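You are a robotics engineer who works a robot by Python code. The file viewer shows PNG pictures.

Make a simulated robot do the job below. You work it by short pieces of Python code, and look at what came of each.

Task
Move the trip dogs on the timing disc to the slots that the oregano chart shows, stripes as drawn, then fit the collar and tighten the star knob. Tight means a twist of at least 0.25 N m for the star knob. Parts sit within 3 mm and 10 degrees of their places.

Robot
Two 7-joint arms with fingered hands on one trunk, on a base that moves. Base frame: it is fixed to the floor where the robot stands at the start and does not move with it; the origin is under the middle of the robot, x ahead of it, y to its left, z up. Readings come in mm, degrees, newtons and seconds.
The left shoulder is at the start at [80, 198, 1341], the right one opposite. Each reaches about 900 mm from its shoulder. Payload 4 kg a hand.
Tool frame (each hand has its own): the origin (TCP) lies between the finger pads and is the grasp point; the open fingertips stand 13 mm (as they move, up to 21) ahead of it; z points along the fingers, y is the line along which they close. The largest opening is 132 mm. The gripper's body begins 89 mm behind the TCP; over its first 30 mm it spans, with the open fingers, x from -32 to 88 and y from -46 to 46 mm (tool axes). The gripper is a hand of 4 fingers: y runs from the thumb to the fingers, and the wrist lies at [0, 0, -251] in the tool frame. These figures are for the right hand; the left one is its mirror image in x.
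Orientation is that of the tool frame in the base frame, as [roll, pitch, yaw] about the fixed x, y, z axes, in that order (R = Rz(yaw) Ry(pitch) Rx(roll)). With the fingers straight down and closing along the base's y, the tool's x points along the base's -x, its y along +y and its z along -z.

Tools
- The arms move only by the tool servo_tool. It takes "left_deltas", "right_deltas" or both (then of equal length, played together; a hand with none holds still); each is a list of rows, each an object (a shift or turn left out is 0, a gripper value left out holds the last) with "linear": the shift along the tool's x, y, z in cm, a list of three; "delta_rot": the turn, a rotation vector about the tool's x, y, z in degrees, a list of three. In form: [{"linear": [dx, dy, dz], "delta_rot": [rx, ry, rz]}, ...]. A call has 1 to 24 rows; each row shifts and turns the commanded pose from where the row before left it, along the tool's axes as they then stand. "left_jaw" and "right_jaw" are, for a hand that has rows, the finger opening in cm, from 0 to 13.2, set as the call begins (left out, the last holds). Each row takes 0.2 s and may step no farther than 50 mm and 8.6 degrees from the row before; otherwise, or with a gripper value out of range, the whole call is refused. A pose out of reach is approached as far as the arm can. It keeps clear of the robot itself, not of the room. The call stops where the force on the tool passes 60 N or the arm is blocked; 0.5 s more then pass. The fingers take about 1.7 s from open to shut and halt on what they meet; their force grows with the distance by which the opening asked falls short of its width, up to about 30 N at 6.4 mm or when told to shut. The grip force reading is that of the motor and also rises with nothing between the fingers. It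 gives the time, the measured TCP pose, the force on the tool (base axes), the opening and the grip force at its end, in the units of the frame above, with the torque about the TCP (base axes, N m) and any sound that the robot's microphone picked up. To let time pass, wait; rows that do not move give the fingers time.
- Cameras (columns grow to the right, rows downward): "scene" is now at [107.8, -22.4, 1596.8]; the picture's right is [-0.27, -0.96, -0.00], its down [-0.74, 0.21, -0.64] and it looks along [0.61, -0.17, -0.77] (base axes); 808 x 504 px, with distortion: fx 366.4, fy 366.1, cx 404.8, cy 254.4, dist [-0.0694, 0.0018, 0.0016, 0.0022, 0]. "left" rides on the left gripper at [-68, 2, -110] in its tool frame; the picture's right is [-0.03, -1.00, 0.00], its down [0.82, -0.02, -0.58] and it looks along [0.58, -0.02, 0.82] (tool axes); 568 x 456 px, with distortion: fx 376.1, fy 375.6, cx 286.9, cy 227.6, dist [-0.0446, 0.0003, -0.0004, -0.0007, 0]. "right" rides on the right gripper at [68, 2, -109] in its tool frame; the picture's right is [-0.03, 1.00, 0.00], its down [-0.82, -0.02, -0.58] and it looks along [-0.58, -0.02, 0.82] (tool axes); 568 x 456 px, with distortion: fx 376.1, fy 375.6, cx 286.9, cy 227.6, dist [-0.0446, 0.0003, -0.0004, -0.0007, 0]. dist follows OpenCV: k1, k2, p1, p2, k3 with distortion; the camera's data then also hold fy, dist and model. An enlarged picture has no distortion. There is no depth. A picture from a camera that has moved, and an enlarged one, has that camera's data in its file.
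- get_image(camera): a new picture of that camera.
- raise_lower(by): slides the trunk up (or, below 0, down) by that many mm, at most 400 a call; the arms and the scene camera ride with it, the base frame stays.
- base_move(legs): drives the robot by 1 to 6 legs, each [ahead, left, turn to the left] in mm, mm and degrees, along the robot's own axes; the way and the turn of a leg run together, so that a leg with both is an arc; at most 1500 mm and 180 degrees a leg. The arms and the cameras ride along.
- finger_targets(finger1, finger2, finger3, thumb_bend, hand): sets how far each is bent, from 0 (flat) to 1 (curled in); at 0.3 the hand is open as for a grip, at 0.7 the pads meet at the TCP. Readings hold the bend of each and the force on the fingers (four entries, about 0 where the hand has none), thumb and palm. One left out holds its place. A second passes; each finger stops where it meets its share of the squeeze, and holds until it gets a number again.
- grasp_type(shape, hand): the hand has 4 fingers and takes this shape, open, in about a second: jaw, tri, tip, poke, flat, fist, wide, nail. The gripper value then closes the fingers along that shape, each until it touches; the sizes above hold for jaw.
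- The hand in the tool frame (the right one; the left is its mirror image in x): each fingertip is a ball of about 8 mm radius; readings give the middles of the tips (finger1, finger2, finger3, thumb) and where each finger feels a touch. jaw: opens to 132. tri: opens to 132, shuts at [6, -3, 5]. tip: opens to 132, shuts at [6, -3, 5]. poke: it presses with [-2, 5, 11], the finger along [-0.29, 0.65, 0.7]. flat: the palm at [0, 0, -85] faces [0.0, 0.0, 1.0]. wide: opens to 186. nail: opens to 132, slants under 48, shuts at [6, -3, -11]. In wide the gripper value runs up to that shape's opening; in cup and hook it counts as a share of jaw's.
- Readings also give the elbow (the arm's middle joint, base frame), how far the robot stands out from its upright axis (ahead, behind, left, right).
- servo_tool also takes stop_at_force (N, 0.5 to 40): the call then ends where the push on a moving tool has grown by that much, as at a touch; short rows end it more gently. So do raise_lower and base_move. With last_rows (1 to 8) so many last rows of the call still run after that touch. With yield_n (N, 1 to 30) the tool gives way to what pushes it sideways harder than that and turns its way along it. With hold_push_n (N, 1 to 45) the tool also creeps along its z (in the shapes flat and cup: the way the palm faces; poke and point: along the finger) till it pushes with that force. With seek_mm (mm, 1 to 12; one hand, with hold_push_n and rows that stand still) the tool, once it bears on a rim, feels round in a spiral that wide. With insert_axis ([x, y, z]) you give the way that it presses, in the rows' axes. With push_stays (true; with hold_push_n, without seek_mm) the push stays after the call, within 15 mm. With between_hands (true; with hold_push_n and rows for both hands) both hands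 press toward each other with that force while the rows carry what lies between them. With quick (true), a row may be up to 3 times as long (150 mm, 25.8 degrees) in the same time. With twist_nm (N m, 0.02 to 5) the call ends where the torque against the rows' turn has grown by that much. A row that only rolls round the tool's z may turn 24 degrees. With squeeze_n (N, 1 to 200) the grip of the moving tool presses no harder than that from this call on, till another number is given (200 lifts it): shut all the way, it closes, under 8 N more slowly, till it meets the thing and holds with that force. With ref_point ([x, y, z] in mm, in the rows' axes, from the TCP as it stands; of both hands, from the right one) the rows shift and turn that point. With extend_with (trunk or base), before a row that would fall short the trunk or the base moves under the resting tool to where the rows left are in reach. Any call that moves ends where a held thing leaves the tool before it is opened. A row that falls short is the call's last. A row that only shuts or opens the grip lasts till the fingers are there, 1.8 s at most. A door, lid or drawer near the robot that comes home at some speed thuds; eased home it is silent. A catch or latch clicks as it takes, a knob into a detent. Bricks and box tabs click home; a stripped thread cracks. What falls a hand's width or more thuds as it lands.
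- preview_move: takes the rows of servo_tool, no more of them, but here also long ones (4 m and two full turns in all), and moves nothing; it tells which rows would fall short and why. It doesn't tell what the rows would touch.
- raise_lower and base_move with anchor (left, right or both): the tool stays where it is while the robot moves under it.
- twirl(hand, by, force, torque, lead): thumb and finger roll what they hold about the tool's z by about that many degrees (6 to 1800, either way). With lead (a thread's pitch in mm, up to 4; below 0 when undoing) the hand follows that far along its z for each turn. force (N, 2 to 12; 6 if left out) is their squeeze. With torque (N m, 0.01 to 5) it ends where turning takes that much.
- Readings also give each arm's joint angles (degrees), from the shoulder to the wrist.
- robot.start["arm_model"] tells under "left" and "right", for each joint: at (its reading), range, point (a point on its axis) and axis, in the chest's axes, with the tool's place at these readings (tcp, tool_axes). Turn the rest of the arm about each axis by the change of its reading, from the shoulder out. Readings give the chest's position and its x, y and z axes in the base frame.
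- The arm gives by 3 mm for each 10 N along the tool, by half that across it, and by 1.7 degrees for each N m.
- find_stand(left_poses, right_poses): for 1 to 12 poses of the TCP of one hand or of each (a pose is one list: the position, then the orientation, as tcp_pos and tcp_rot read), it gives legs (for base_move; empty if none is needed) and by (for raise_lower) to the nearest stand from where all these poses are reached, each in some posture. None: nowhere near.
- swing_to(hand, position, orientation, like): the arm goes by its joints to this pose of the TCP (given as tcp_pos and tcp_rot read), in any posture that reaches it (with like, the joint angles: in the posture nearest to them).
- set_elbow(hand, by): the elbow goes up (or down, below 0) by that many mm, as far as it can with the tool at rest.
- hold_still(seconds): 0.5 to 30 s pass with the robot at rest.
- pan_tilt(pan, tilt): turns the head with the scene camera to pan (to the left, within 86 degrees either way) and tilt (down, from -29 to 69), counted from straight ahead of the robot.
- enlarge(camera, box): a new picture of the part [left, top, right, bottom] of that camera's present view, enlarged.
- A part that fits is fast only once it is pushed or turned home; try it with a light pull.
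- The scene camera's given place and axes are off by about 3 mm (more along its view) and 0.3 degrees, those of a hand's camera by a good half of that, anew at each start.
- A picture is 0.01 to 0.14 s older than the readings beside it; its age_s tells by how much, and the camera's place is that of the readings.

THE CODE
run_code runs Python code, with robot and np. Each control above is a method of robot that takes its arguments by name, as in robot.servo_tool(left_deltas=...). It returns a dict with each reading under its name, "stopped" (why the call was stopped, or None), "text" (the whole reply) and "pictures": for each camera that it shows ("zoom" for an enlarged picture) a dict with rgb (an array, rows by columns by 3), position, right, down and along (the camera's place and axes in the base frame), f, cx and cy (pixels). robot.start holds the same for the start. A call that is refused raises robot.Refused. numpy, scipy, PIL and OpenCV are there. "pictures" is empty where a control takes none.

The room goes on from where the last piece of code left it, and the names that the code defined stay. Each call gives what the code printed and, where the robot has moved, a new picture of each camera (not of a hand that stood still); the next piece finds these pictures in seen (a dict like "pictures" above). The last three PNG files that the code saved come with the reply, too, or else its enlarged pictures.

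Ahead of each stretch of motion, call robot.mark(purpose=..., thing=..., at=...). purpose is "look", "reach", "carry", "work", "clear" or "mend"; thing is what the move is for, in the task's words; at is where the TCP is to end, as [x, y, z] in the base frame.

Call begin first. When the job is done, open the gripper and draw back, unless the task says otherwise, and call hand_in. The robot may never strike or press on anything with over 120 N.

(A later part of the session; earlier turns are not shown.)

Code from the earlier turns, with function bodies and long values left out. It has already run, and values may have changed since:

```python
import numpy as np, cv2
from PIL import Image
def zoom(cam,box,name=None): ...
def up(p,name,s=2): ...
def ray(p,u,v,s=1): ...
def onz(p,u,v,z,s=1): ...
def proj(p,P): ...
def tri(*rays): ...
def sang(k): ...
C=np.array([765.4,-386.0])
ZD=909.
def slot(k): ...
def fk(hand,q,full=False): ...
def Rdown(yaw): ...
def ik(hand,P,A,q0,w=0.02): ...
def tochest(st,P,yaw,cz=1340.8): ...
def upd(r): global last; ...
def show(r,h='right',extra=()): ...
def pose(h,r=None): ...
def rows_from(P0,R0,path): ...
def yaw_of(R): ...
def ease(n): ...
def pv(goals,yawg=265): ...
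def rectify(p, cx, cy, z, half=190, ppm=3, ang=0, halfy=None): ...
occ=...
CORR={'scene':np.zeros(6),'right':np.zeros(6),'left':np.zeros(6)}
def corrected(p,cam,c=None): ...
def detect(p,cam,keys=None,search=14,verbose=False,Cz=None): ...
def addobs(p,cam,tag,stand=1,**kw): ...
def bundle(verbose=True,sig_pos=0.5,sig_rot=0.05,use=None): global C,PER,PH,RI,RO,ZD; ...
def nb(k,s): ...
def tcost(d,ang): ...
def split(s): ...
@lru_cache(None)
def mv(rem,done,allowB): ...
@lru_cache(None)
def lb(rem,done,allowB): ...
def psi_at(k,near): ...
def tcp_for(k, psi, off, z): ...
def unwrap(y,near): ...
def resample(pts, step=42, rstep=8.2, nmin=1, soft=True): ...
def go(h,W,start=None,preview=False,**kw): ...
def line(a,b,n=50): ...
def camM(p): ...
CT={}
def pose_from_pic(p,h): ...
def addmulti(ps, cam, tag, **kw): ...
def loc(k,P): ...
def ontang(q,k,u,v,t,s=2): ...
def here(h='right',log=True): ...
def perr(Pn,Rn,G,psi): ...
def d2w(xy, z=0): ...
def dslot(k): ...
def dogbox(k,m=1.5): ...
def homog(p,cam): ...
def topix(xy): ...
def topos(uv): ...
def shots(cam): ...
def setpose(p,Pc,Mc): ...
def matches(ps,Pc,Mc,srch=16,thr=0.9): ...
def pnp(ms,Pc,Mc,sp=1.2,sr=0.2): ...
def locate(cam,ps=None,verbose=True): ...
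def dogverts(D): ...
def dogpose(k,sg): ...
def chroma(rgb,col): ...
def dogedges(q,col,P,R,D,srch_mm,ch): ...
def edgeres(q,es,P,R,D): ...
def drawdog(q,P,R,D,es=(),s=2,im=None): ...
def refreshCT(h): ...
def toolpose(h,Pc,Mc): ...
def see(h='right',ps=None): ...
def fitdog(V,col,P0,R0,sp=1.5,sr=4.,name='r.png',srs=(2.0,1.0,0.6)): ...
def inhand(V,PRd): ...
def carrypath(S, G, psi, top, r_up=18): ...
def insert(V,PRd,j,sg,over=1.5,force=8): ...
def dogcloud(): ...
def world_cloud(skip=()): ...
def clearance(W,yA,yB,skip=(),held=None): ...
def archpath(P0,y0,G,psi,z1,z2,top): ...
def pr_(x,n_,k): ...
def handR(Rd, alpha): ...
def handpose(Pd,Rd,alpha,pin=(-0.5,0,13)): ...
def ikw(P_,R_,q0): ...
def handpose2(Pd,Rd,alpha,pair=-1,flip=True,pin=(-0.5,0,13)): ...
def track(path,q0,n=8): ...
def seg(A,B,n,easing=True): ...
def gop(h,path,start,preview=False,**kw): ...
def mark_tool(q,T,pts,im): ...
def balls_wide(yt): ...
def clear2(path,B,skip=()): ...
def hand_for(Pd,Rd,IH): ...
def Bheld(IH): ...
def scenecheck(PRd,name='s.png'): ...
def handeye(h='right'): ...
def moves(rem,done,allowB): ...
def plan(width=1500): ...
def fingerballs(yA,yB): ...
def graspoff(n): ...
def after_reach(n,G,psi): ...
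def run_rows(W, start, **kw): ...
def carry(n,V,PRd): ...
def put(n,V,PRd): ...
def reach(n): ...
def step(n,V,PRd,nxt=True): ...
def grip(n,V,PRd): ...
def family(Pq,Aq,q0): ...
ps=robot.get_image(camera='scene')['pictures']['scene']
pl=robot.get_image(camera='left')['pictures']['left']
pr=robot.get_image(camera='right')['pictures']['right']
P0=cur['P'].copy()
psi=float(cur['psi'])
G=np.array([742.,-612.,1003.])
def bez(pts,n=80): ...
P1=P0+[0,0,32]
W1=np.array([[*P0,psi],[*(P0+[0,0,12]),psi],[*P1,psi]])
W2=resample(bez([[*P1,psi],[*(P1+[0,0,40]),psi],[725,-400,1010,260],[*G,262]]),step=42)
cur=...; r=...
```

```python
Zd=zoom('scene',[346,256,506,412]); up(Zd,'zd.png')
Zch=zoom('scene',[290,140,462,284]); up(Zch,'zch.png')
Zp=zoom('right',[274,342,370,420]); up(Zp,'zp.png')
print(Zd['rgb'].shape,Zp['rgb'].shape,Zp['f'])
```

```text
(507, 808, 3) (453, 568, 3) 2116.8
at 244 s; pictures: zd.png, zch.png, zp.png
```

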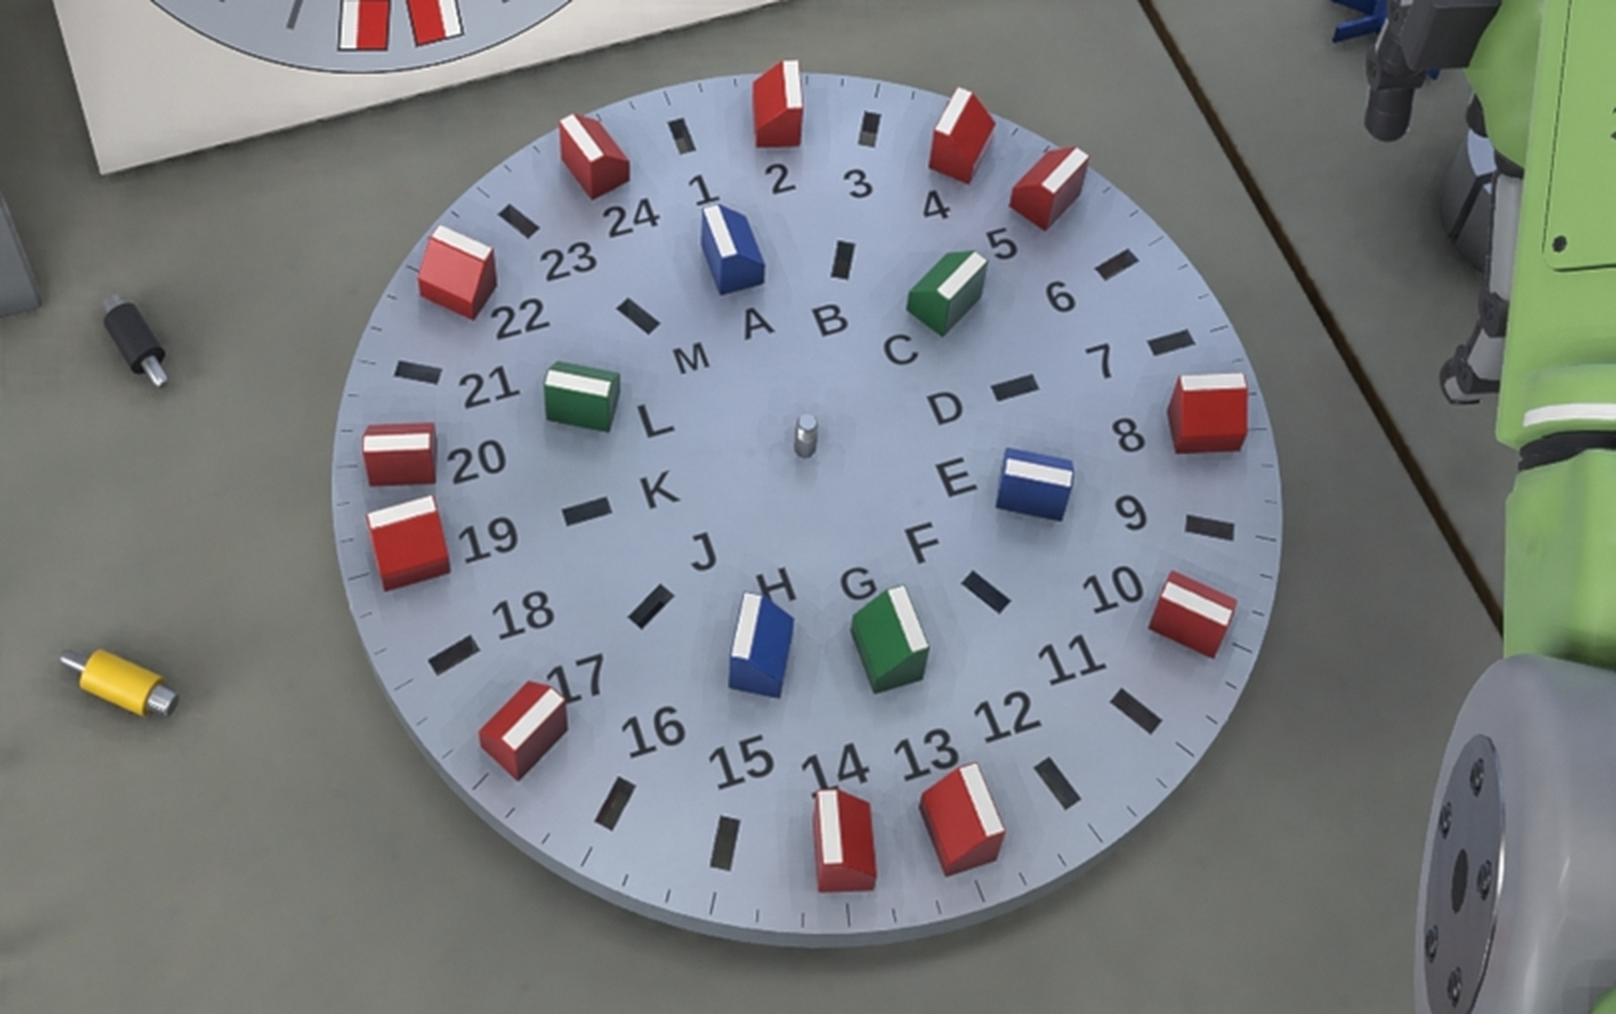

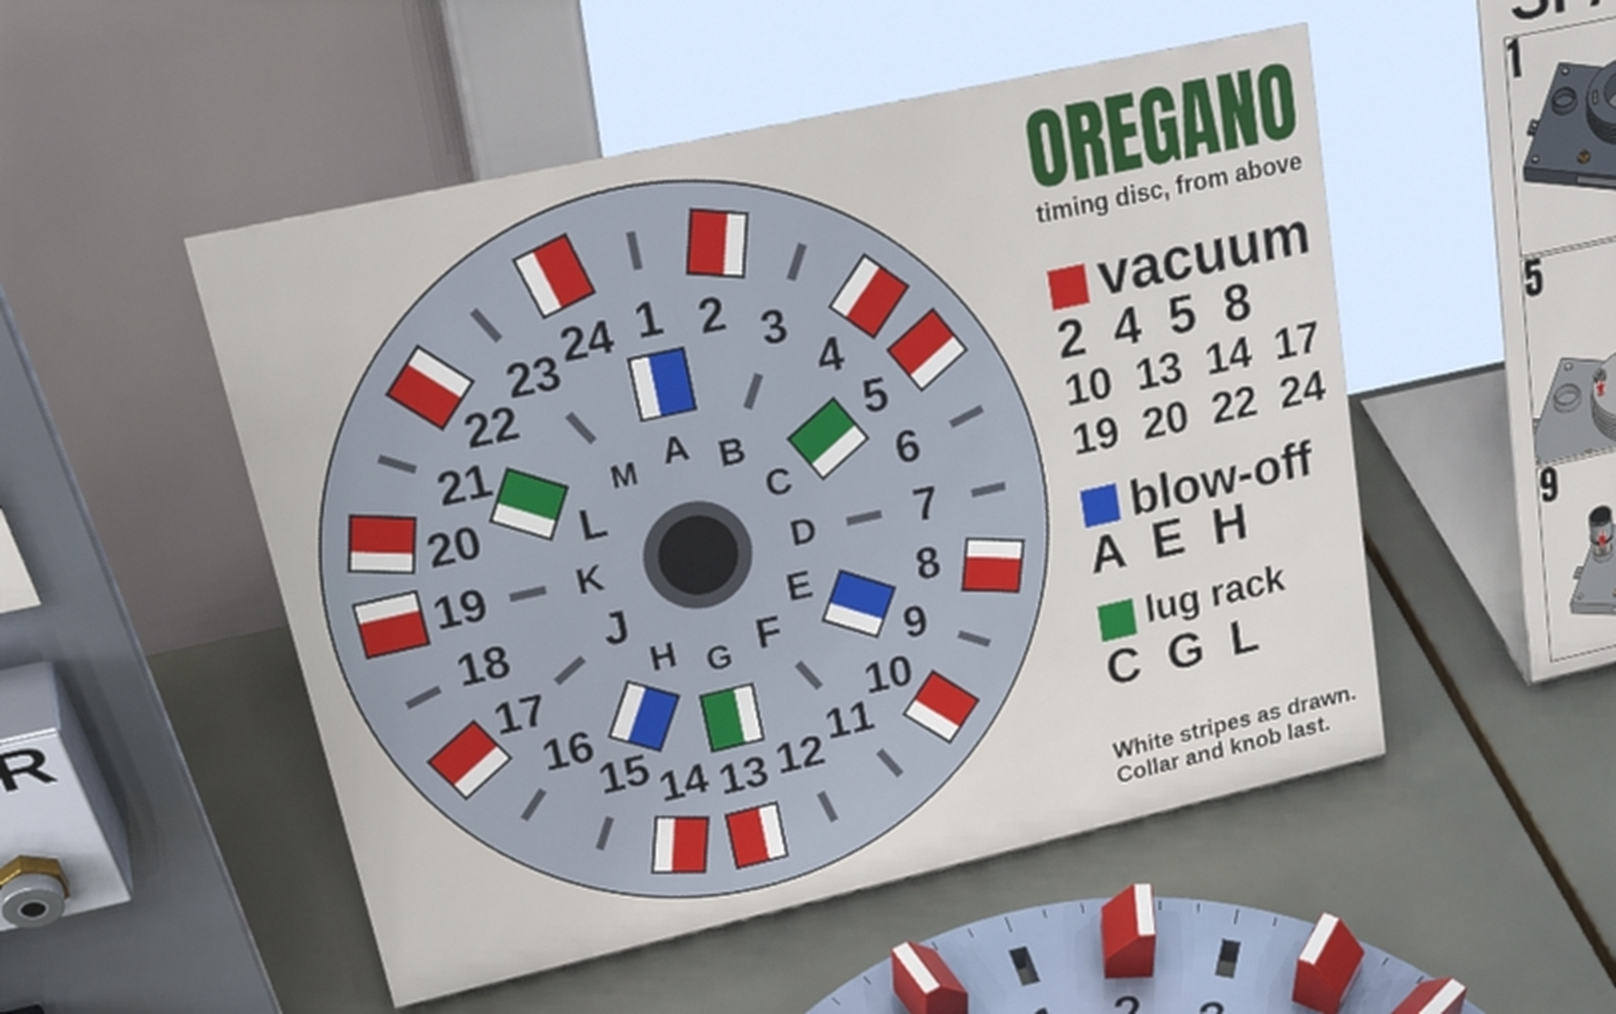

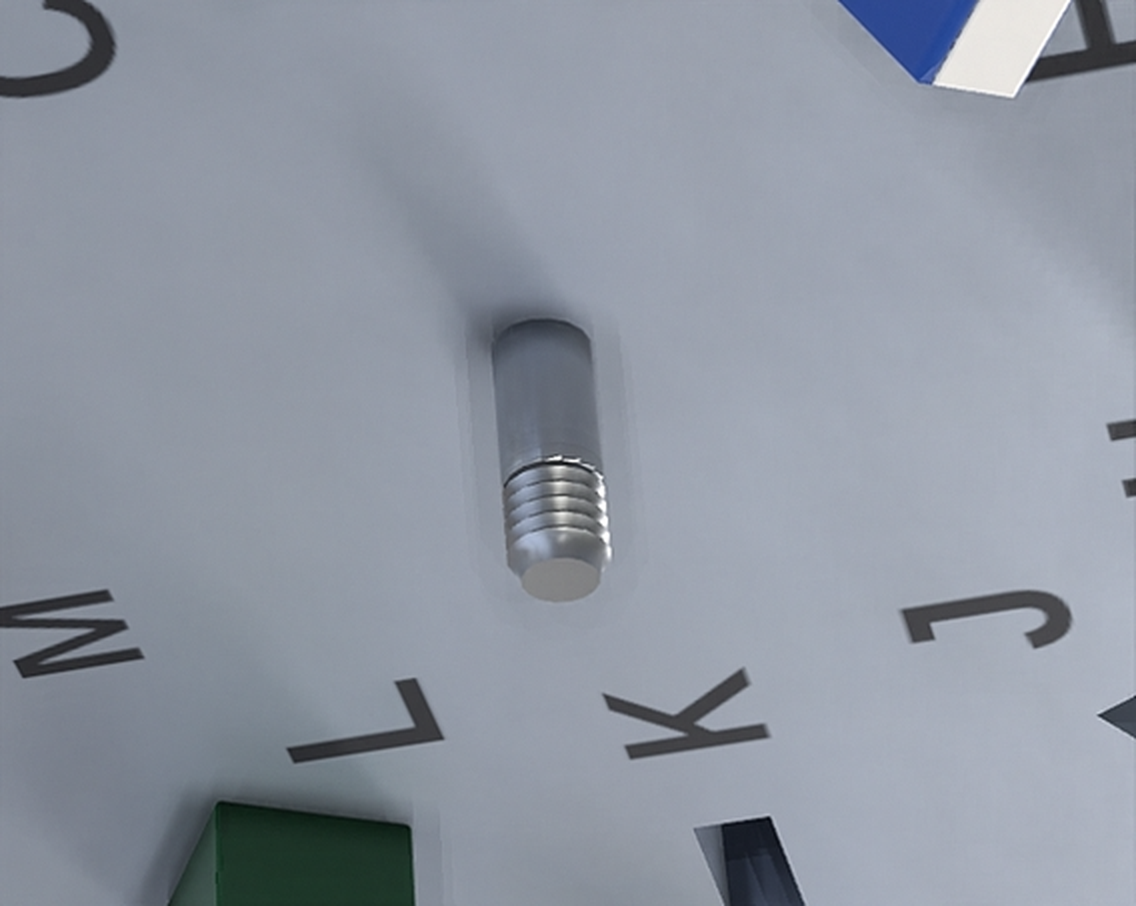

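```python
print(CORR)
Zp6=zoom('right',[300,360,344,400]); up(Zp6,'zp6.png'); print(Zp6['f'],Zp6['rgb'].shape)
Zc_l=zoom('left',[200,48,300,152]); up(Zc_l,'zc.png')
Zk_l=zoom('left',[296,206,390,292]); up(Zk_l,'zk.png')
```

```text
{'scene': array([-2.05, -0.65,  6.09, -0.4 ,  0.33,  0.05]), 'right': array([-0.17, -0.07, -1.29,  0.07,  0.13, -0.13]), 'left': array([-0., -0., -0.,  0.,  0.,  0.]), 'none': array([0., 0., 0., 0., 0., 0.])}
4128.4 (453, 568, 3)
at 244 s; pictures: zp6.png, zc.png, zk.png
```

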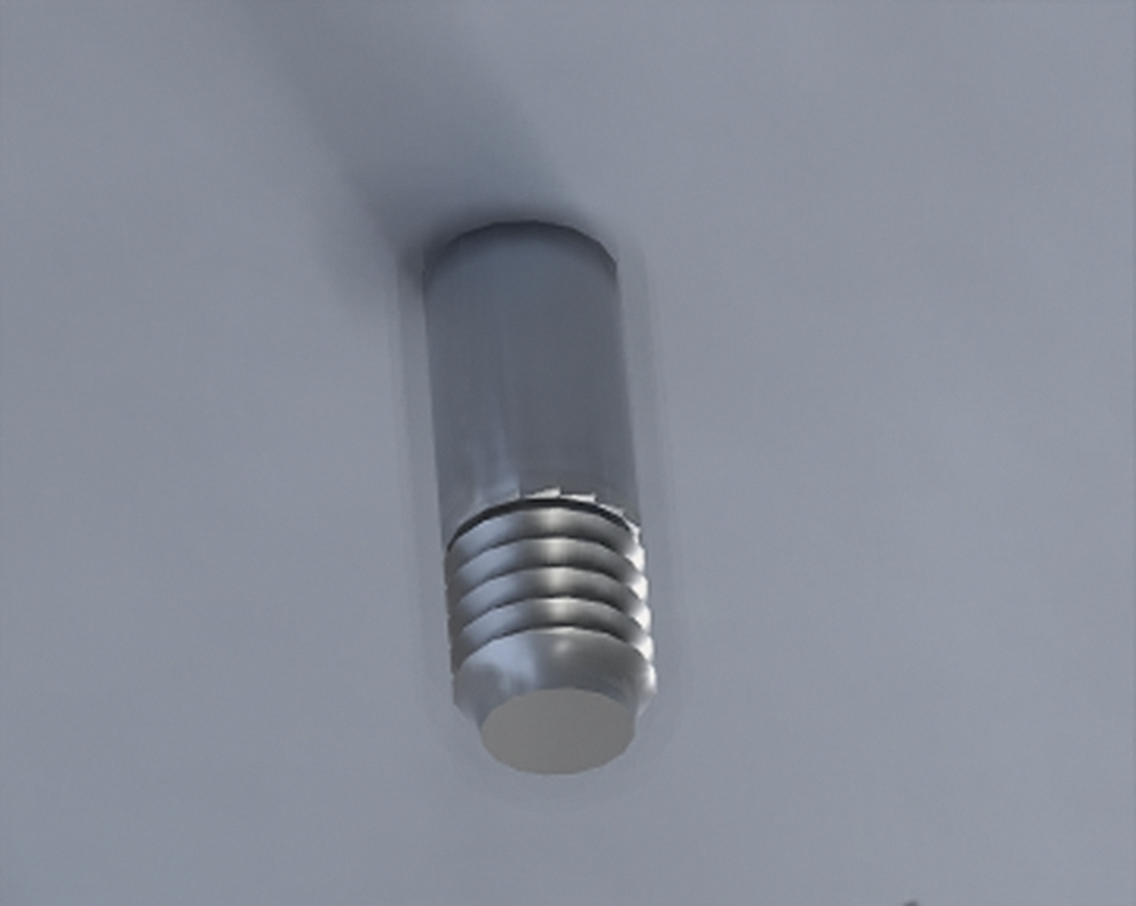

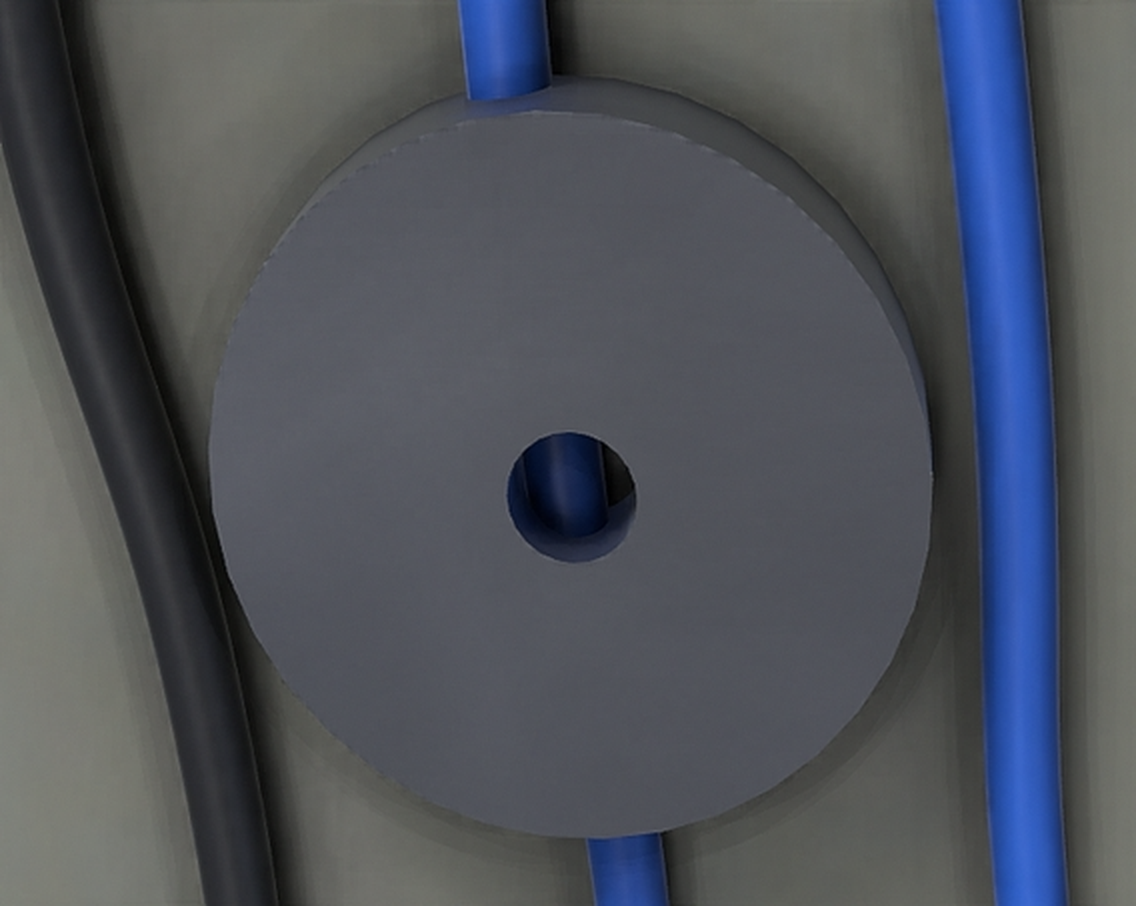

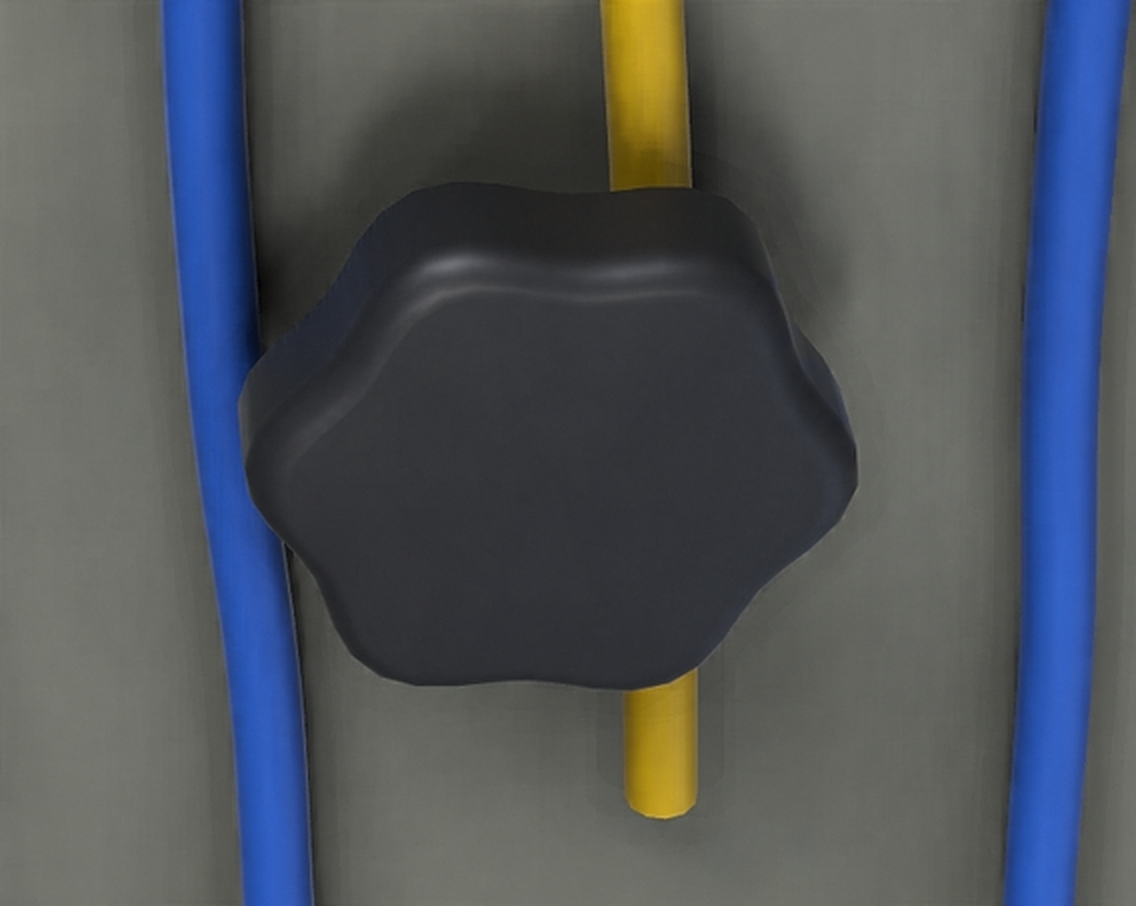

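```python
Vr=see('right')
q=setpose(Zp6,Vr['Pc'],Vr['Mc'])
def atpost(q,u,v,s=2,r=0):
    o,d=ray(q,u,v,s); 
    # nearest point to the vertical axis through C (or to the near generator)
    h=d[:2]/np.linalg.norm(d[:2]); t=((np.array(C[:2])-o[:2])@h-r)/np.linalg.norm(d[:2]); P=o+d*t
    return P,(P[:2]-C[:2])@np.array([-h[1],h[0]]),t
print('base centre',onz(q,520,273,ZD,2), 'near foot',onz(q,521,220,ZD,2),'L',onz(q,423,278,ZD,2),'R',onz(q,617,268,ZD,2))
for nm,u,v,r_ in (('top',558,731,0),('smooth end',545,494,4),('t1',548,537,4),('t2',551,567,4),('t3',553,598,4),('t4',555,628,4),('topL',482,735,0),('topR',635,727,0)):
    P,lat,t=atpost(q,u,v,2,r_); print(nm,'h',round(P[2]-ZD,2),'lat',round(lat,2))
Zck=zoom('scene',[180,410,290,500]); up(Zck,'zck.png')
```

```text
locate: 69 pts, inl 67, med 0.08, shift [ 0.31  0.1  -0.51 -0.06 -0.03 -0.02]
 tool [ 743.15 -613.62 1000.63] tilt [0.07 0.14] yaw 261.94 reading-vis [-0.25 -0.38 -0.93]
base centre [ 750.31 -382.09  912.18] near foot [ 749.87 -385.65  912.18] L [ 754.22 -382.41  912.18] R [ 746.4  -381.77  912.18]
top h 19.45 lat 0.07
smooth end h 11.99 lat 0.36
t1 h 13.81 lat 0.33
t2 h 15.08 lat 0.34
t3 h 16.38 lat 0.32
t4 h 17.62 lat 0.3
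topL h 19.45 lat -2.86
topR h 19.5 lat 3.04
at 244 s; pictures: zck.png
```

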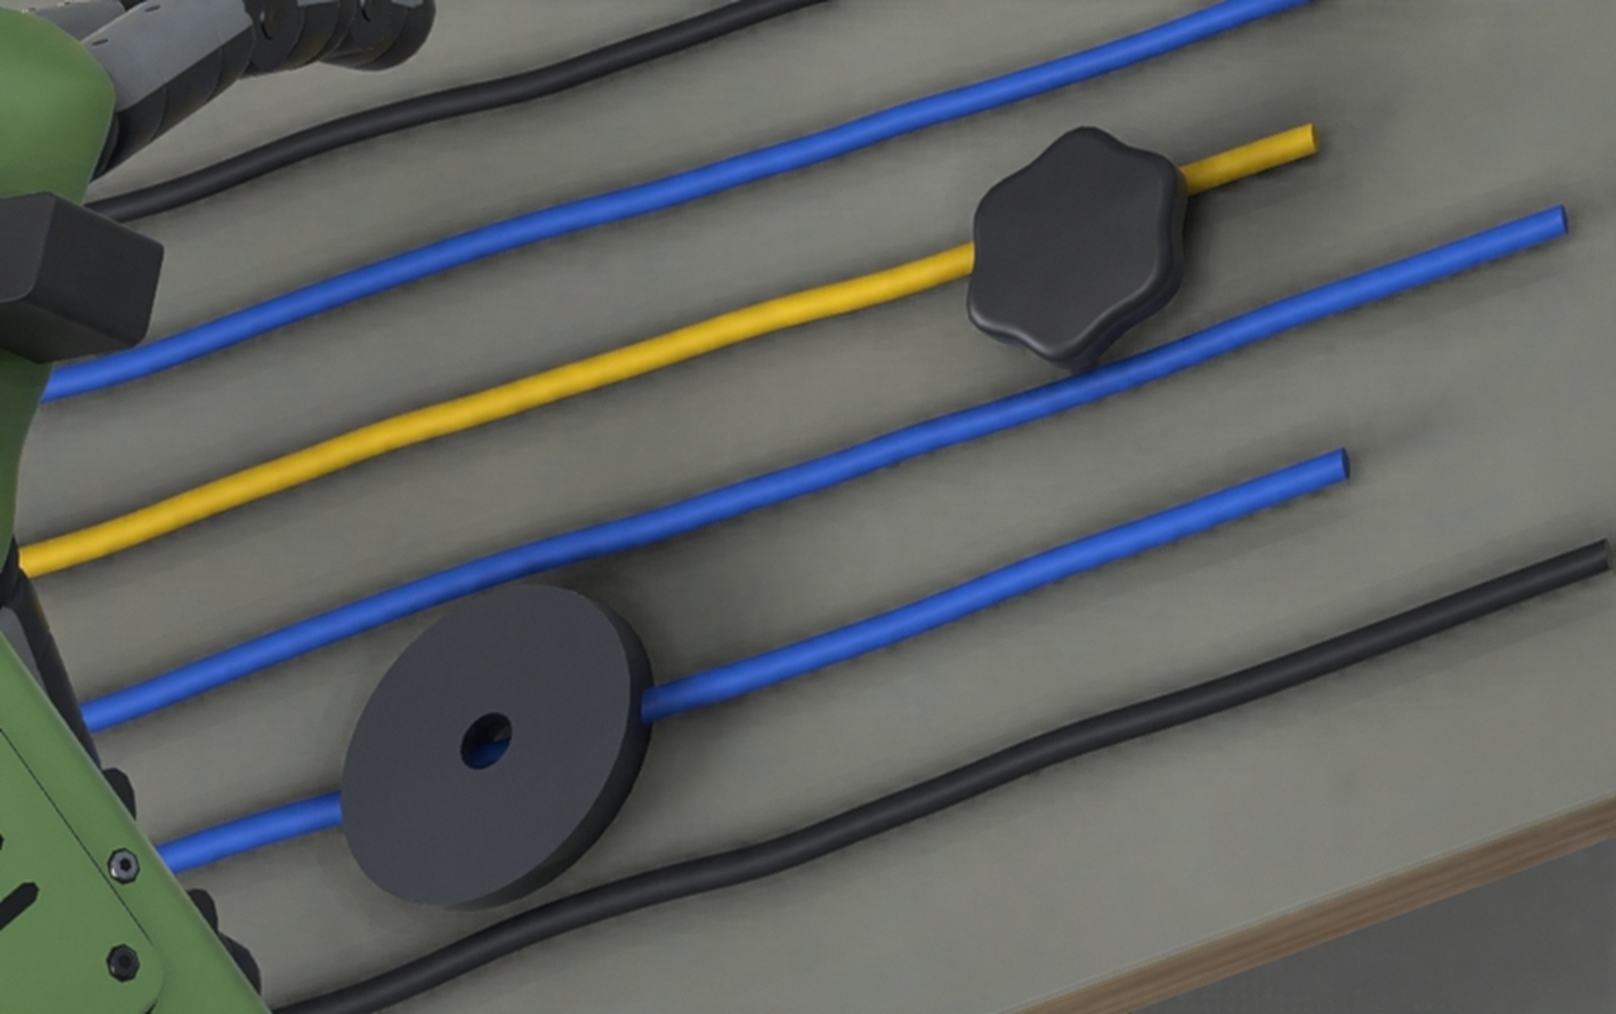

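```python
qs=corrected(Zck,'scene')
for nm,S in (('corr',qs),('raw',Zck)):
    print(nm)
    print(' hole',tri(ray(S,486,740,2),ray(Zc_l,571.5,497,2)))
    print(' knob',tri(ray(S,1072,240,2),ray(Zk_l,552,474,2)))
    print(' yel end',tri(ray(S,1314,138,2),ray(Zk_l,661,803,2)))
for z in (868,871,874,877):
    a=onz(Zc_l,209,460,z,2); b=onz(Zc_l,932,490,z,2); c=onz(Zc_l,540,111,z,2); d=onz(Zc_l,600,837,z,2)
    hl=onz(Zc_l,507,495,z,2); hr=onz(Zc_l,636,499,z,2); hc=onz(Zc_l,571.5,497,z,2)
    # thickness: lower rim seen at (575,75)
    o,dd=ray(Zc_l,580,75,2); R=np.linalg.norm(a-b)/2
    ts=np.linspace(200,270,7001); PP=o+ts[:,None]*dd; i=np.argmin(np.abs(np.linalg.norm(PP[:,:2]-hc[:2],axis=1)-R))
    print(z,'D',round(np.linalg.norm(a-b),2),round(np.linalg.norm(c-d),2),'hole',round(np.linalg.norm(hl-hr),2),hc,'thick',round(z-PP[i,2],2))
for z in (880,884,888):
    a=onz(Zk_l,246,465,z-2,2); b=onz(Zk_l,857,475,z-2,2); print(z,'knob D',np.linalg.norm(a-b),(a+b)/2,np.degrees(np.arctan2(*(b-a)[[1,0]])))
```

```text
corr
 hole (array([526.44, 113.3 , 867.69]), [0.17, 0.17])
 knob (array([592.48,   7.48, 875.35]), [0.55, 0.55])
 yel end (array([607.33, -36.85, 862.18]), [0.26, 0.26])
raw
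 hole (array([526.71, 115.17, 873.4 ]), [0.42, 0.42])
 knob (array([592.63,  10.29, 879.18]), [1.48, 1.48])
 yel end (array([607.68, -34.02, 865.55]), [1.45, 1.45])
868 D 50.31 50.32 hole 9.01 [526.62 113.34 868.  ] thick 11.46
871 D 49.64 49.66 hole 8.89 [526.88 114.27 871.  ] thick 11.31
874 D 48.97 48.99 hole 8.77 [527.15 115.21 874.  ] thick 11.16
877 D 48.3 48.32 hole 8.65 [527.41 116.14 877.  ] thick 11.0
880 knob D 43.086561452688734 [591.32  10.12 878.  ] -0.040492566273705635
884 knob D 42.28829259761347 [590.5   13.34 882.  ] -0.04049256627379078
888 knob D 41.49002374253831 [589.67  16.56 886.  ] -0.04049256627376135
at 244 s; pictures: none, as the robot has not moved
```

```python
PL,RL=pose('left'); 
# average a few still readings
rs=[robot.get_image(camera='left') for _ in range(3)]
print([r_.get('left_tcp_pos') for r_ in rs], PL, yaw_of(RL))
PL0=np.array([547.3,115.8,986.0]); yL0=269.8
COL=np.array([526.7,113.8,870.0])
GA=np.array([COL[0],COL[1],912.])
WL=resample(line([*PL0,yL0],[*GA,365.]),step=40,rstep=8.2)
print(len(WL)); print(go('left',WL,start=(PL0,Rdown(yL0)),preview=True))
```

```text
[None, None, None] [548.8 114.8 985.7] 269.7
13
every row is in reach
left fingertips at the last pose, as now bent (base frame): [[517.0, 38.0, 907.0], [553.0, 41.0, 907.0], [540.0, 189.0, 907.0], [504.0, 185.0, 907.0]]
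at 244 s; pictures: scene
```

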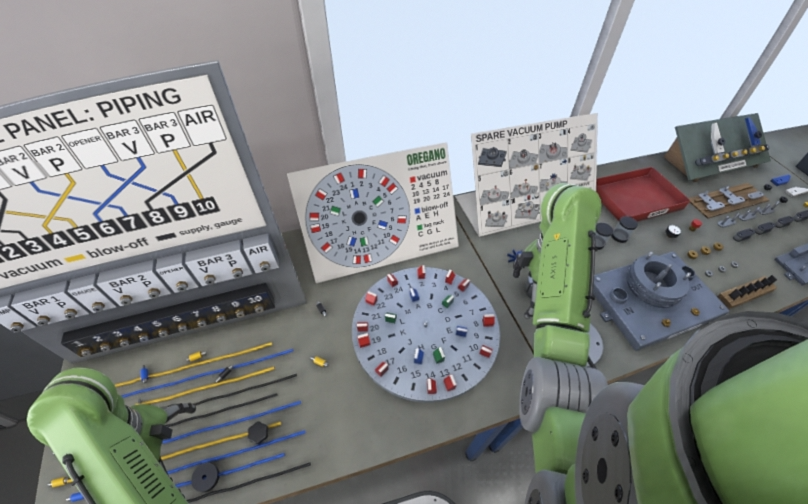

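```python
PL0=np.array([548.7,115.2,985.5]); yL0=269.7
WL=resample(line([*PL0,yL0],[*GA,365.]),step=40,rstep=8.4)
robot.mark(purpose='reach',thing='collar',at=[float(COL[0]),float(COL[1]),874.])
r=go('left',WL,start=(PL0,Rdown(yL0)),jaw=6.2)
curL=dict(P=GA.copy(),psi=365.)
print(r['left_fingertips'],r['left_joint angles'],r['left_elbow'],r['chest position'],r['right_tcp_pos'])
```

```text
t=247.0 n=13 stop=None pos=[527.3 114.  912.8] err=[0.6 0.2 0.8] rot=[-0.19 -0.12  0.3 ] F=[0.2, -0.7, -0.7] T=[0.02, -0.01, -0.01] w=62.1 g=0.0 J7=6.4 []
[[-18.5, 39.3, 5.1], [17.6, 38.4, 5.4], [18.3, -39.2, 4.7], [-18.2, -39.5, 4.3]] [30.9, -22.3, 19.2, 111.5, 127.2, 138.9, 6.4] [281.3, -59.0, 1104.4] [251.0, -243.7, 1427.0] [743.0, -614.1, 999.9]
at 247 s; pictures: scene, left
```

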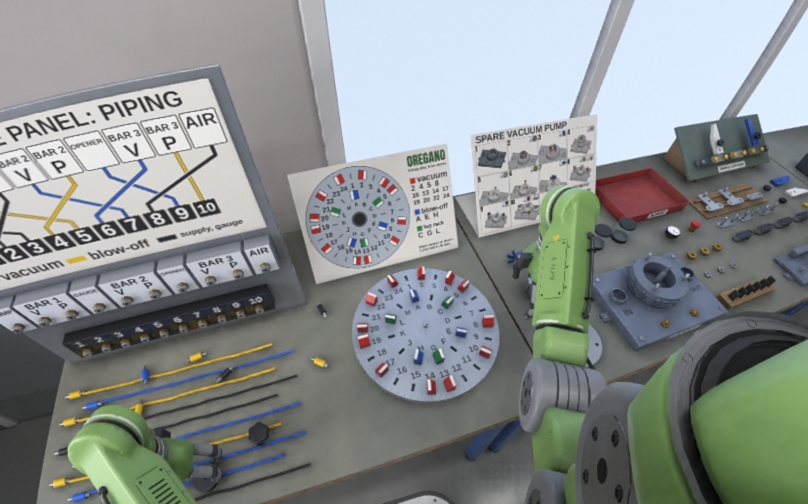

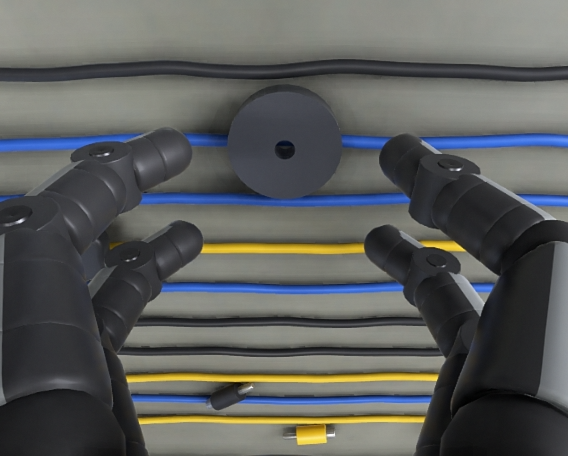

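```python
Zc2=zoom('left',[215,78,355,206]); up(Zc2,'zc2.png')
print(Zc2['position'],Zc2['f'],Zc2['rgb'].shape)
Pt,Rt=pose('left'); print(Pt,Rt.T@(np.array(Zc2['position'])-Pt))
print(CT.keys(), CT.get('left'))
```

```text
[ 458.8  106.4 1020.8] 1316.9 (453, 568, 3)
[527.3 114.  912.8] [ -68.72    1.62 -108.12]
dict_keys(['right', 'left']) (array([ -68.,    2., -110.]), array([[-0.03,  0.81,  0.58],
       [-1.  , -0.02, -0.01],
       [ 0.  , -0.58,  0.82]]))
at 247 s; pictures: zc2.png
```

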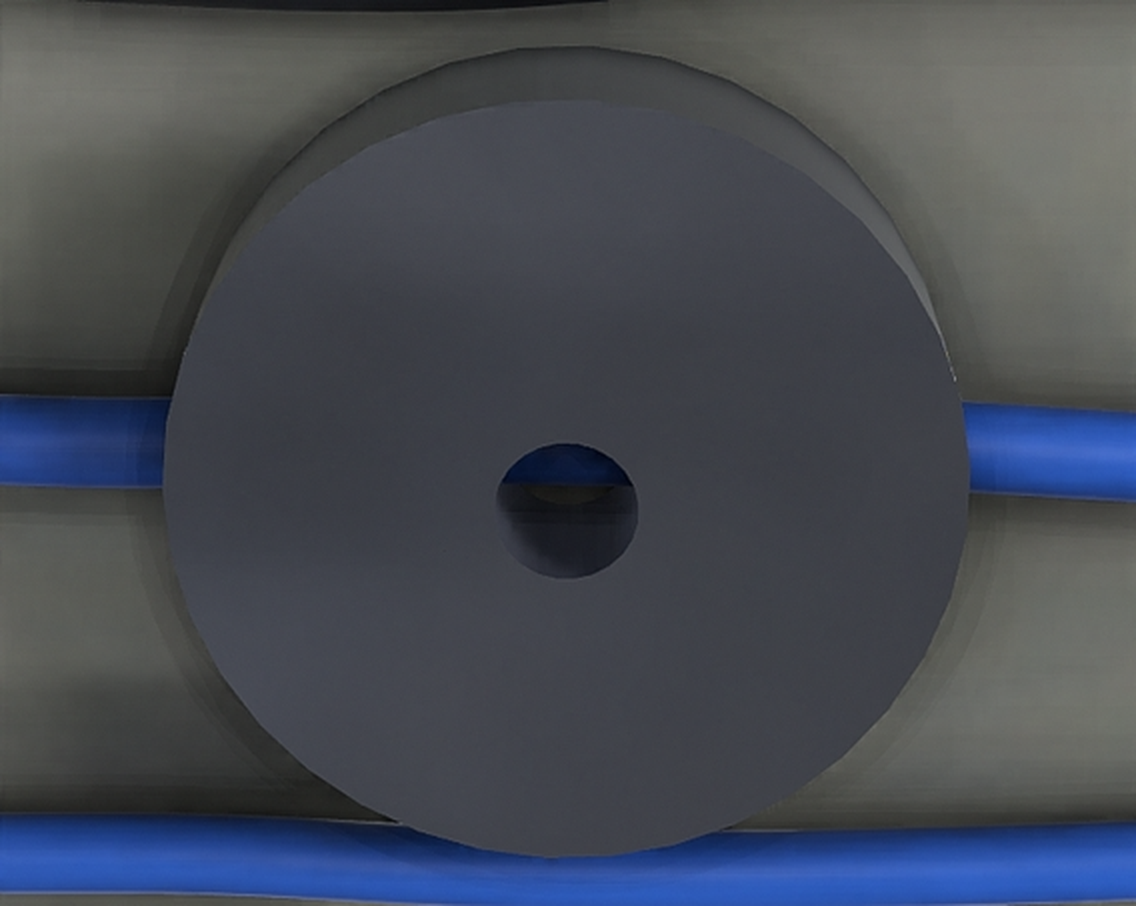

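```python
from scipy.optimize import least_squares
from scipy import ndimage as ndi
def edgepts(p,Cn,R,angs,Rm=np.eye(3),w=8,thr=1.0):
    im=ndi.gaussian_filter(p['rgb'].astype(float),(0.8,0.8,0))
    e=np.c_[np.cos(angs),np.sin(angs),np.zeros(len(angs))]@Rm.T
    a=proj(p,Cn+R*e); b=proj(p,Cn+(R+0.5)*e)
    e2=np.c_[np.cos(angs+.01),np.sin(angs+.01),np.zeros(len(angs))]@Rm.T
    t=proj(p,Cn+R*e2)-a; t/=np.linalg.norm(t,axis=1)[:,None]; n=np.c_[t[:,1],-t[:,0]]; n*=np.sign(((b-a)*n).sum(1))[:,None]
    s=np.arange(-w,w+.01,0.25); out=[]
    for ai,ni,ti in zip(a,n,t):
        prof=0
        for k in (-2,-1,0,1,2):
            xy=ai+s[:,None]*ni+k*ti
            prof=prof+np.stack([ndi.map_coordinates(im[...,c],[xy[:,1],xy[:,0]],order=1,mode='nearest') for c in range(3)],1)/5
        g=np.linalg.norm(np.gradient(prof,0.25,axis=0),axis=1); i=g.argmax()
        if g[i]>thr and 1<i<len(s)-2 and 2<ai[0]<p['rgb'].shape[1]-3 and 2<ai[1]<p['rgb'].shape[0]-3: out.append(ai+s[i]*ni)
    return np.array(out)
def planepts(p,uv,Cn,Rm=np.eye(3)):
    nrm=Rm[:,2]; out=[]
    for u,v in uv:
        o,d=ray(p,u,v); out.append(o+d*((Cn-o)@nrm)/(d@nrm))
    return (np.array(out)-Cn)@Rm
def fitcircle(p,Cn,R,angs=None,Rm=np.eye(3),w=8,it=3,thr=1.0):
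    angs=np.radians(np.arange(0,360,4)) if angs is None else angs
    Cn=np.array(Cn,float)
    for k in range(it):
        uv=edgepts(p,Cn,R,angs,Rm,w if k==0 else max(3,w/2),thr); Q=planepts(p,uv,Cn,Rm)[:,:2]
        s=least_squares(lambda x:np.linalg.norm(Q-x[:2],axis=1)-x[2],[0,0,R],loss='cauchy',f_scale=0.08)
        Cn=Cn+Rm@np.r_[s.x[:2],0]; R=s.x[2]
    return Cn,R,len(uv),round(float(np.median(np.abs(s.fun))),3)
res={}
for nm,p,uv in (('l1',Zc_l,(571.5,497)),('l2',Zc2,(567,510))):
    c0=onz(p,*uv,870,2)
    o=fitcircle(p,c0,25); h=fitcircle(p,c0,4.5); print(nm,o,h)
    cam=np.array(p['position']); k=25/o[1]; print('   if D=50:',cam+(o[0]-cam)*k,'hole r',h[1]*k)
    res[nm]=(cam,(o[0]-cam)/np.linalg.norm(o[0]-cam))
print(tri(res['l1'],res['l2']))
c2=np.array(Zc2['position'])+(o[0]-np.array(Zc2['position']))*k
oo,dd=ray(Zc2,570,46,2); ts=np.linspace(130,200,7001); PP=oo+ts[:,None]*dd; i=np.argmin(np.abs(np.linalg.norm(PP[:,:2]-c2[:2],axis=1)-25)); print('thick',c2[2]-PP[i,2],'table',PP[i,2])
```

```text
l1 (array([526.8, 113.9, 870. ]), np.float64(24.970066230275464), 87, 0.034) (array([526.78, 113.9 , 870.  ]), np.float64(4.467747697481464), 90, 0.001)
   if D=50: [526.77 113.81 869.73] hole r 4.473103571572082
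l2 (array([524.86, 112.8 , 870.  ]), np.float64(24.61056318590131), 89, 0.03) (array([524.85, 112.8 , 870.  ]), np.float64(4.411590222187874), 83, 0.003)
   if D=50: [525.9  112.9  867.61] hole r 4.48139909361679
(array([526.44, 112.88, 866.5 ]), [0.08, 0.08])
thick 11.405872562120408 table 856.2078727584367
at 247 s; pictures: none, as the robot has not moved
```

```python
Zt=zoom('left',[140,110,430,290])
Pt,Rt=pose('left')
Mrel=Rt.T@camM(Zt)
print(Mrel.round(4))
# picture expressed in the tool frame
def intool(p,h,Rt,pos=None,dM=None):
    M=Rt.T@camM(p)
    if dM is not None: M=dM@M
    return setpose(p,CT[h][0].copy() if pos is None else np.array(pos,float),M)
qt=intool(Zt,'left',Rt)
im=np.array(Image.fromarray(Zt['rgb']).resize((Zt['rgb'].shape[1]*2,Zt['rgb'].shape[0]*2),Image.LANCZOS))
tips=np.array([[-18,39,5],[18,39,5],[18,-39,5],[-18,-39,5]],float)
def sphere_outline(q,c,r,n=90):
    d=c-q['position']; L=np.linalg.norm(d); d/=L; a=np.cross(d,[0,1,0]); a/=np.linalg.norm(a); b=np.cross(d,a)
    t=np.linspace(0,2*np.pi,n); rr=r*np.sqrt(1-(r/L)**2); cc=c-d*r*r/L
    return proj(q,cc+rr*(np.cos(t)[:,None]*a+np.sin(t)[:,None]*b))
for c in tips:
    for u,v in sphere_outline(qt,c,8.0): cv2.circle(im,(int(round(u*2+.5)),int(round(v*2+.5))),1,(255,255,0),-1)
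Image.fromarray(im).save('t.png')
```

```text
[[-0.03  0.82  0.58]
 [-1.   -0.02 -0.02]
 [-0.   -0.58  0.82]]
at 247 s; pictures: t.png
```

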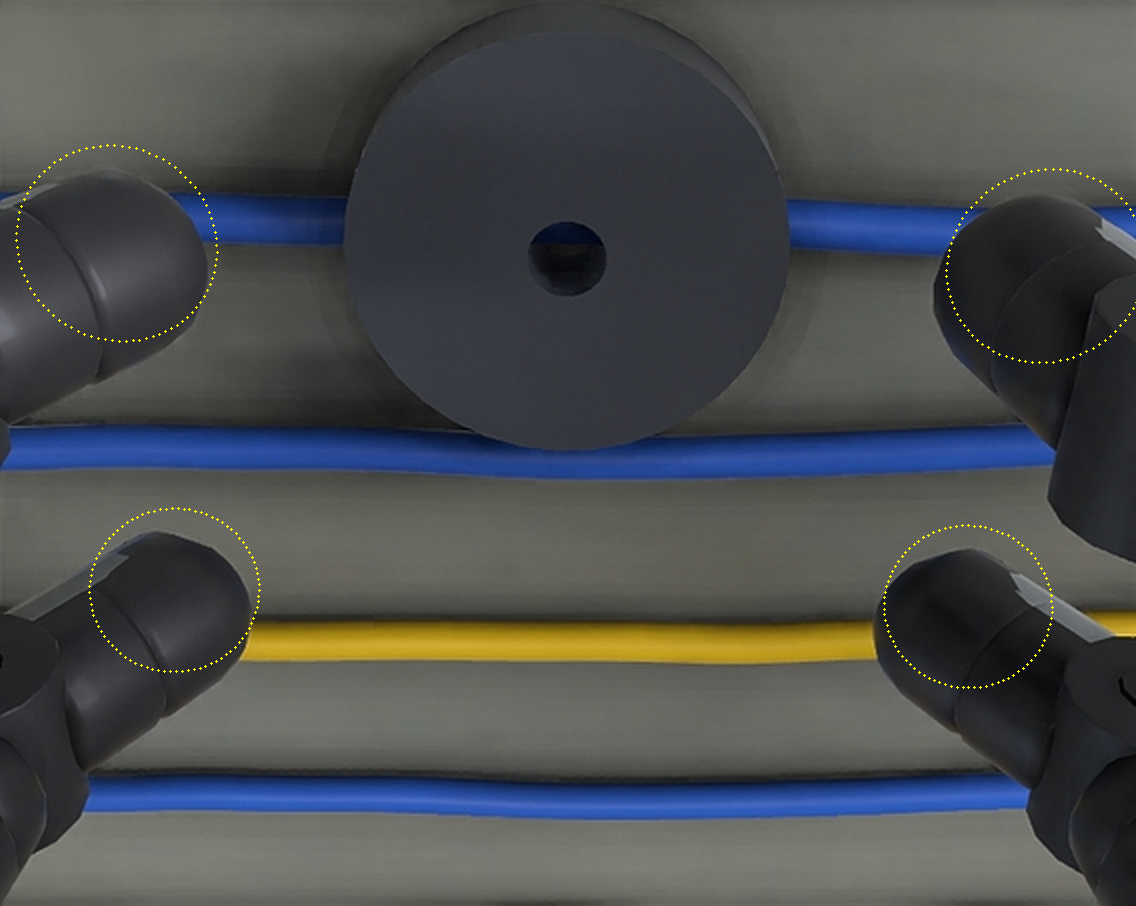

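```python
xy=GA[:2]+[-1.2,-0.8]
zs=912-np.cumsum([13,12,8,3]+[1.5]*7)
WD=np.array([[*(GA[:2]+(xy-GA[:2])*min(1,(i+1)/2)),z,365.] for i,z in enumerate(zs)])
r=go('left',WD,start=(GA,Rdown(365)),stop_at_force=2.0,squeeze_n=20)
print(r['left_finger forces'],r['left_touch'] if 'left_touch' in r else None,r['left_fingertips'])
print(r['text'][:600])
```

```text
t=250.2 n=11 stop=None pos=[526.1 113.  866.2] err=[0.6 0.  0.7] rot=[-0.18 -0.22  0.2 ] F=[0.5, 1.2, 0.4] T=[0.01, 0.04, -0.01] w=61.6 g=0.0 J7=15.4 []
[0.6, 0.0, 0.0, 0.1, 0.0, 0.1] [[-17.6, 49.2, 3.6], None, None, None] [[-18.5, 39.3, 5.1], [17.6, 38.4, 5.4], [18.3, -39.2, 4.7], [-18.2, -39.5, 4.3]]
t: 250.2
left_tcp_pos: [526.1, 113.0, 866.2]
left_tcp_rot: [179.8, -0.2, 5.2]
left_force: [0.5, 1.2, 0.4]
left_ft_torque: [0.01, 0.04, -0.01]
left_width: 61.6
left_grasp_force: 0.0
left_shape: jaw
left_bend: [0.51, 0.51, 0.51, 0.51]
left_finger forces: [0.6, 0.0, 0.0, 0.1, 0.0, 0.1]
left_fingertips: [[-18.5, 39.3, 5.1], [17.6, 38.4, 5.4], [18.3, -39.2, 4.7], [-18.2, -39.5, 4.3]]
left_touch: [[-17.6, 49.2, 3.6], -, -, -]
left_joint angles: [31.0, -20.1, 12.4, 108.2, 136.4, 125.1, 15.4]
left_elbow: [274.0, -67.2, 1097.0]
right_tcp_pos: [743.0, -614.1, 999.9]
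right_tcp_rot: [179.8, -0.1, -98.1]
r
at 250 s; pictures: scene, left
```

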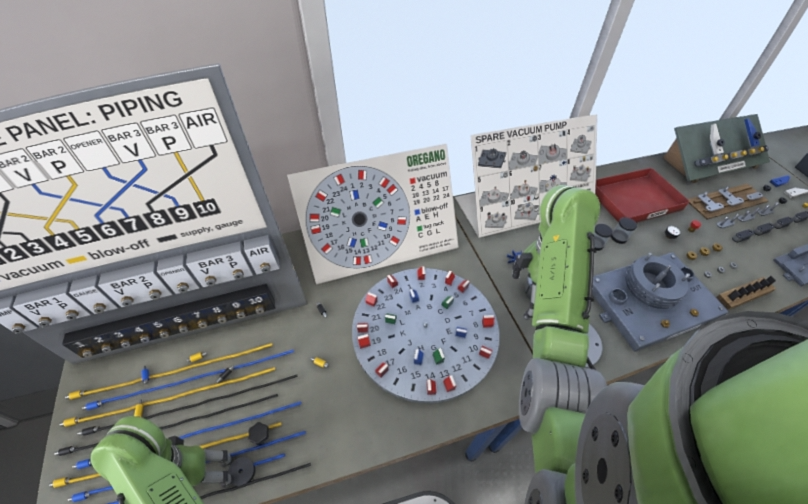

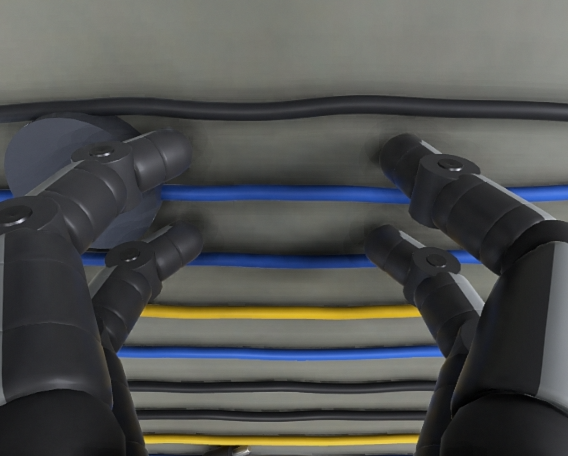

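```python
print(r['text'][600:])
Zck2=zoom('scene',[180,410,290,500]); up(Zck2,'zck.png')
Zc3=zoom('left',[0,100,210,270]); up(Zc3,'zc3.png')
```

```text
ight_force: [-0.4, 0.9, -0.5]
right_ft_torque: [0.01, -0.02, -0.01]
right_width: 88.8
right_grasp_force: 0.1
right_shape: tip
right_bend: [0.43, 0.43, 0.43, 0.43]
right_finger forces: [0.0, 0.1, 0.0, 0.1, 0.1, 0.0]
right_fingertips: [[18.2, 52.9, 5.1], [-17.7, 53.2, 6.4], [-17.5, -52.8, 5.0], [17.5, -52.8, 4.8]]
right_joint angles: [29.4, -7.1, 60.1, 56.1, 125.7, 140.4, -70.6]
right_elbow: [468.5, -489.4, 1187.4]
left joints allow a turn about the tool's z of: [190.0, -150.0]
trunk travel left (down, up): [-836.0, 4.0]
robot x, y, heading: [250.2, -243.3, 5.1]
stands out: [538.0, 275.0, 403.0, 506.0]
chest position: [250.9, -243.7, 1427.0]
chest axes: [[0.9962, 0.0873, -0.0014], [-0.0873, 0.9962, 0.0003], [0.0014, -0.0002, 1.0]]
head pan, tilt: [-15.7, 50.4]
stops so far: 1
at 250 s; pictures: zck.png, zc3.png
```

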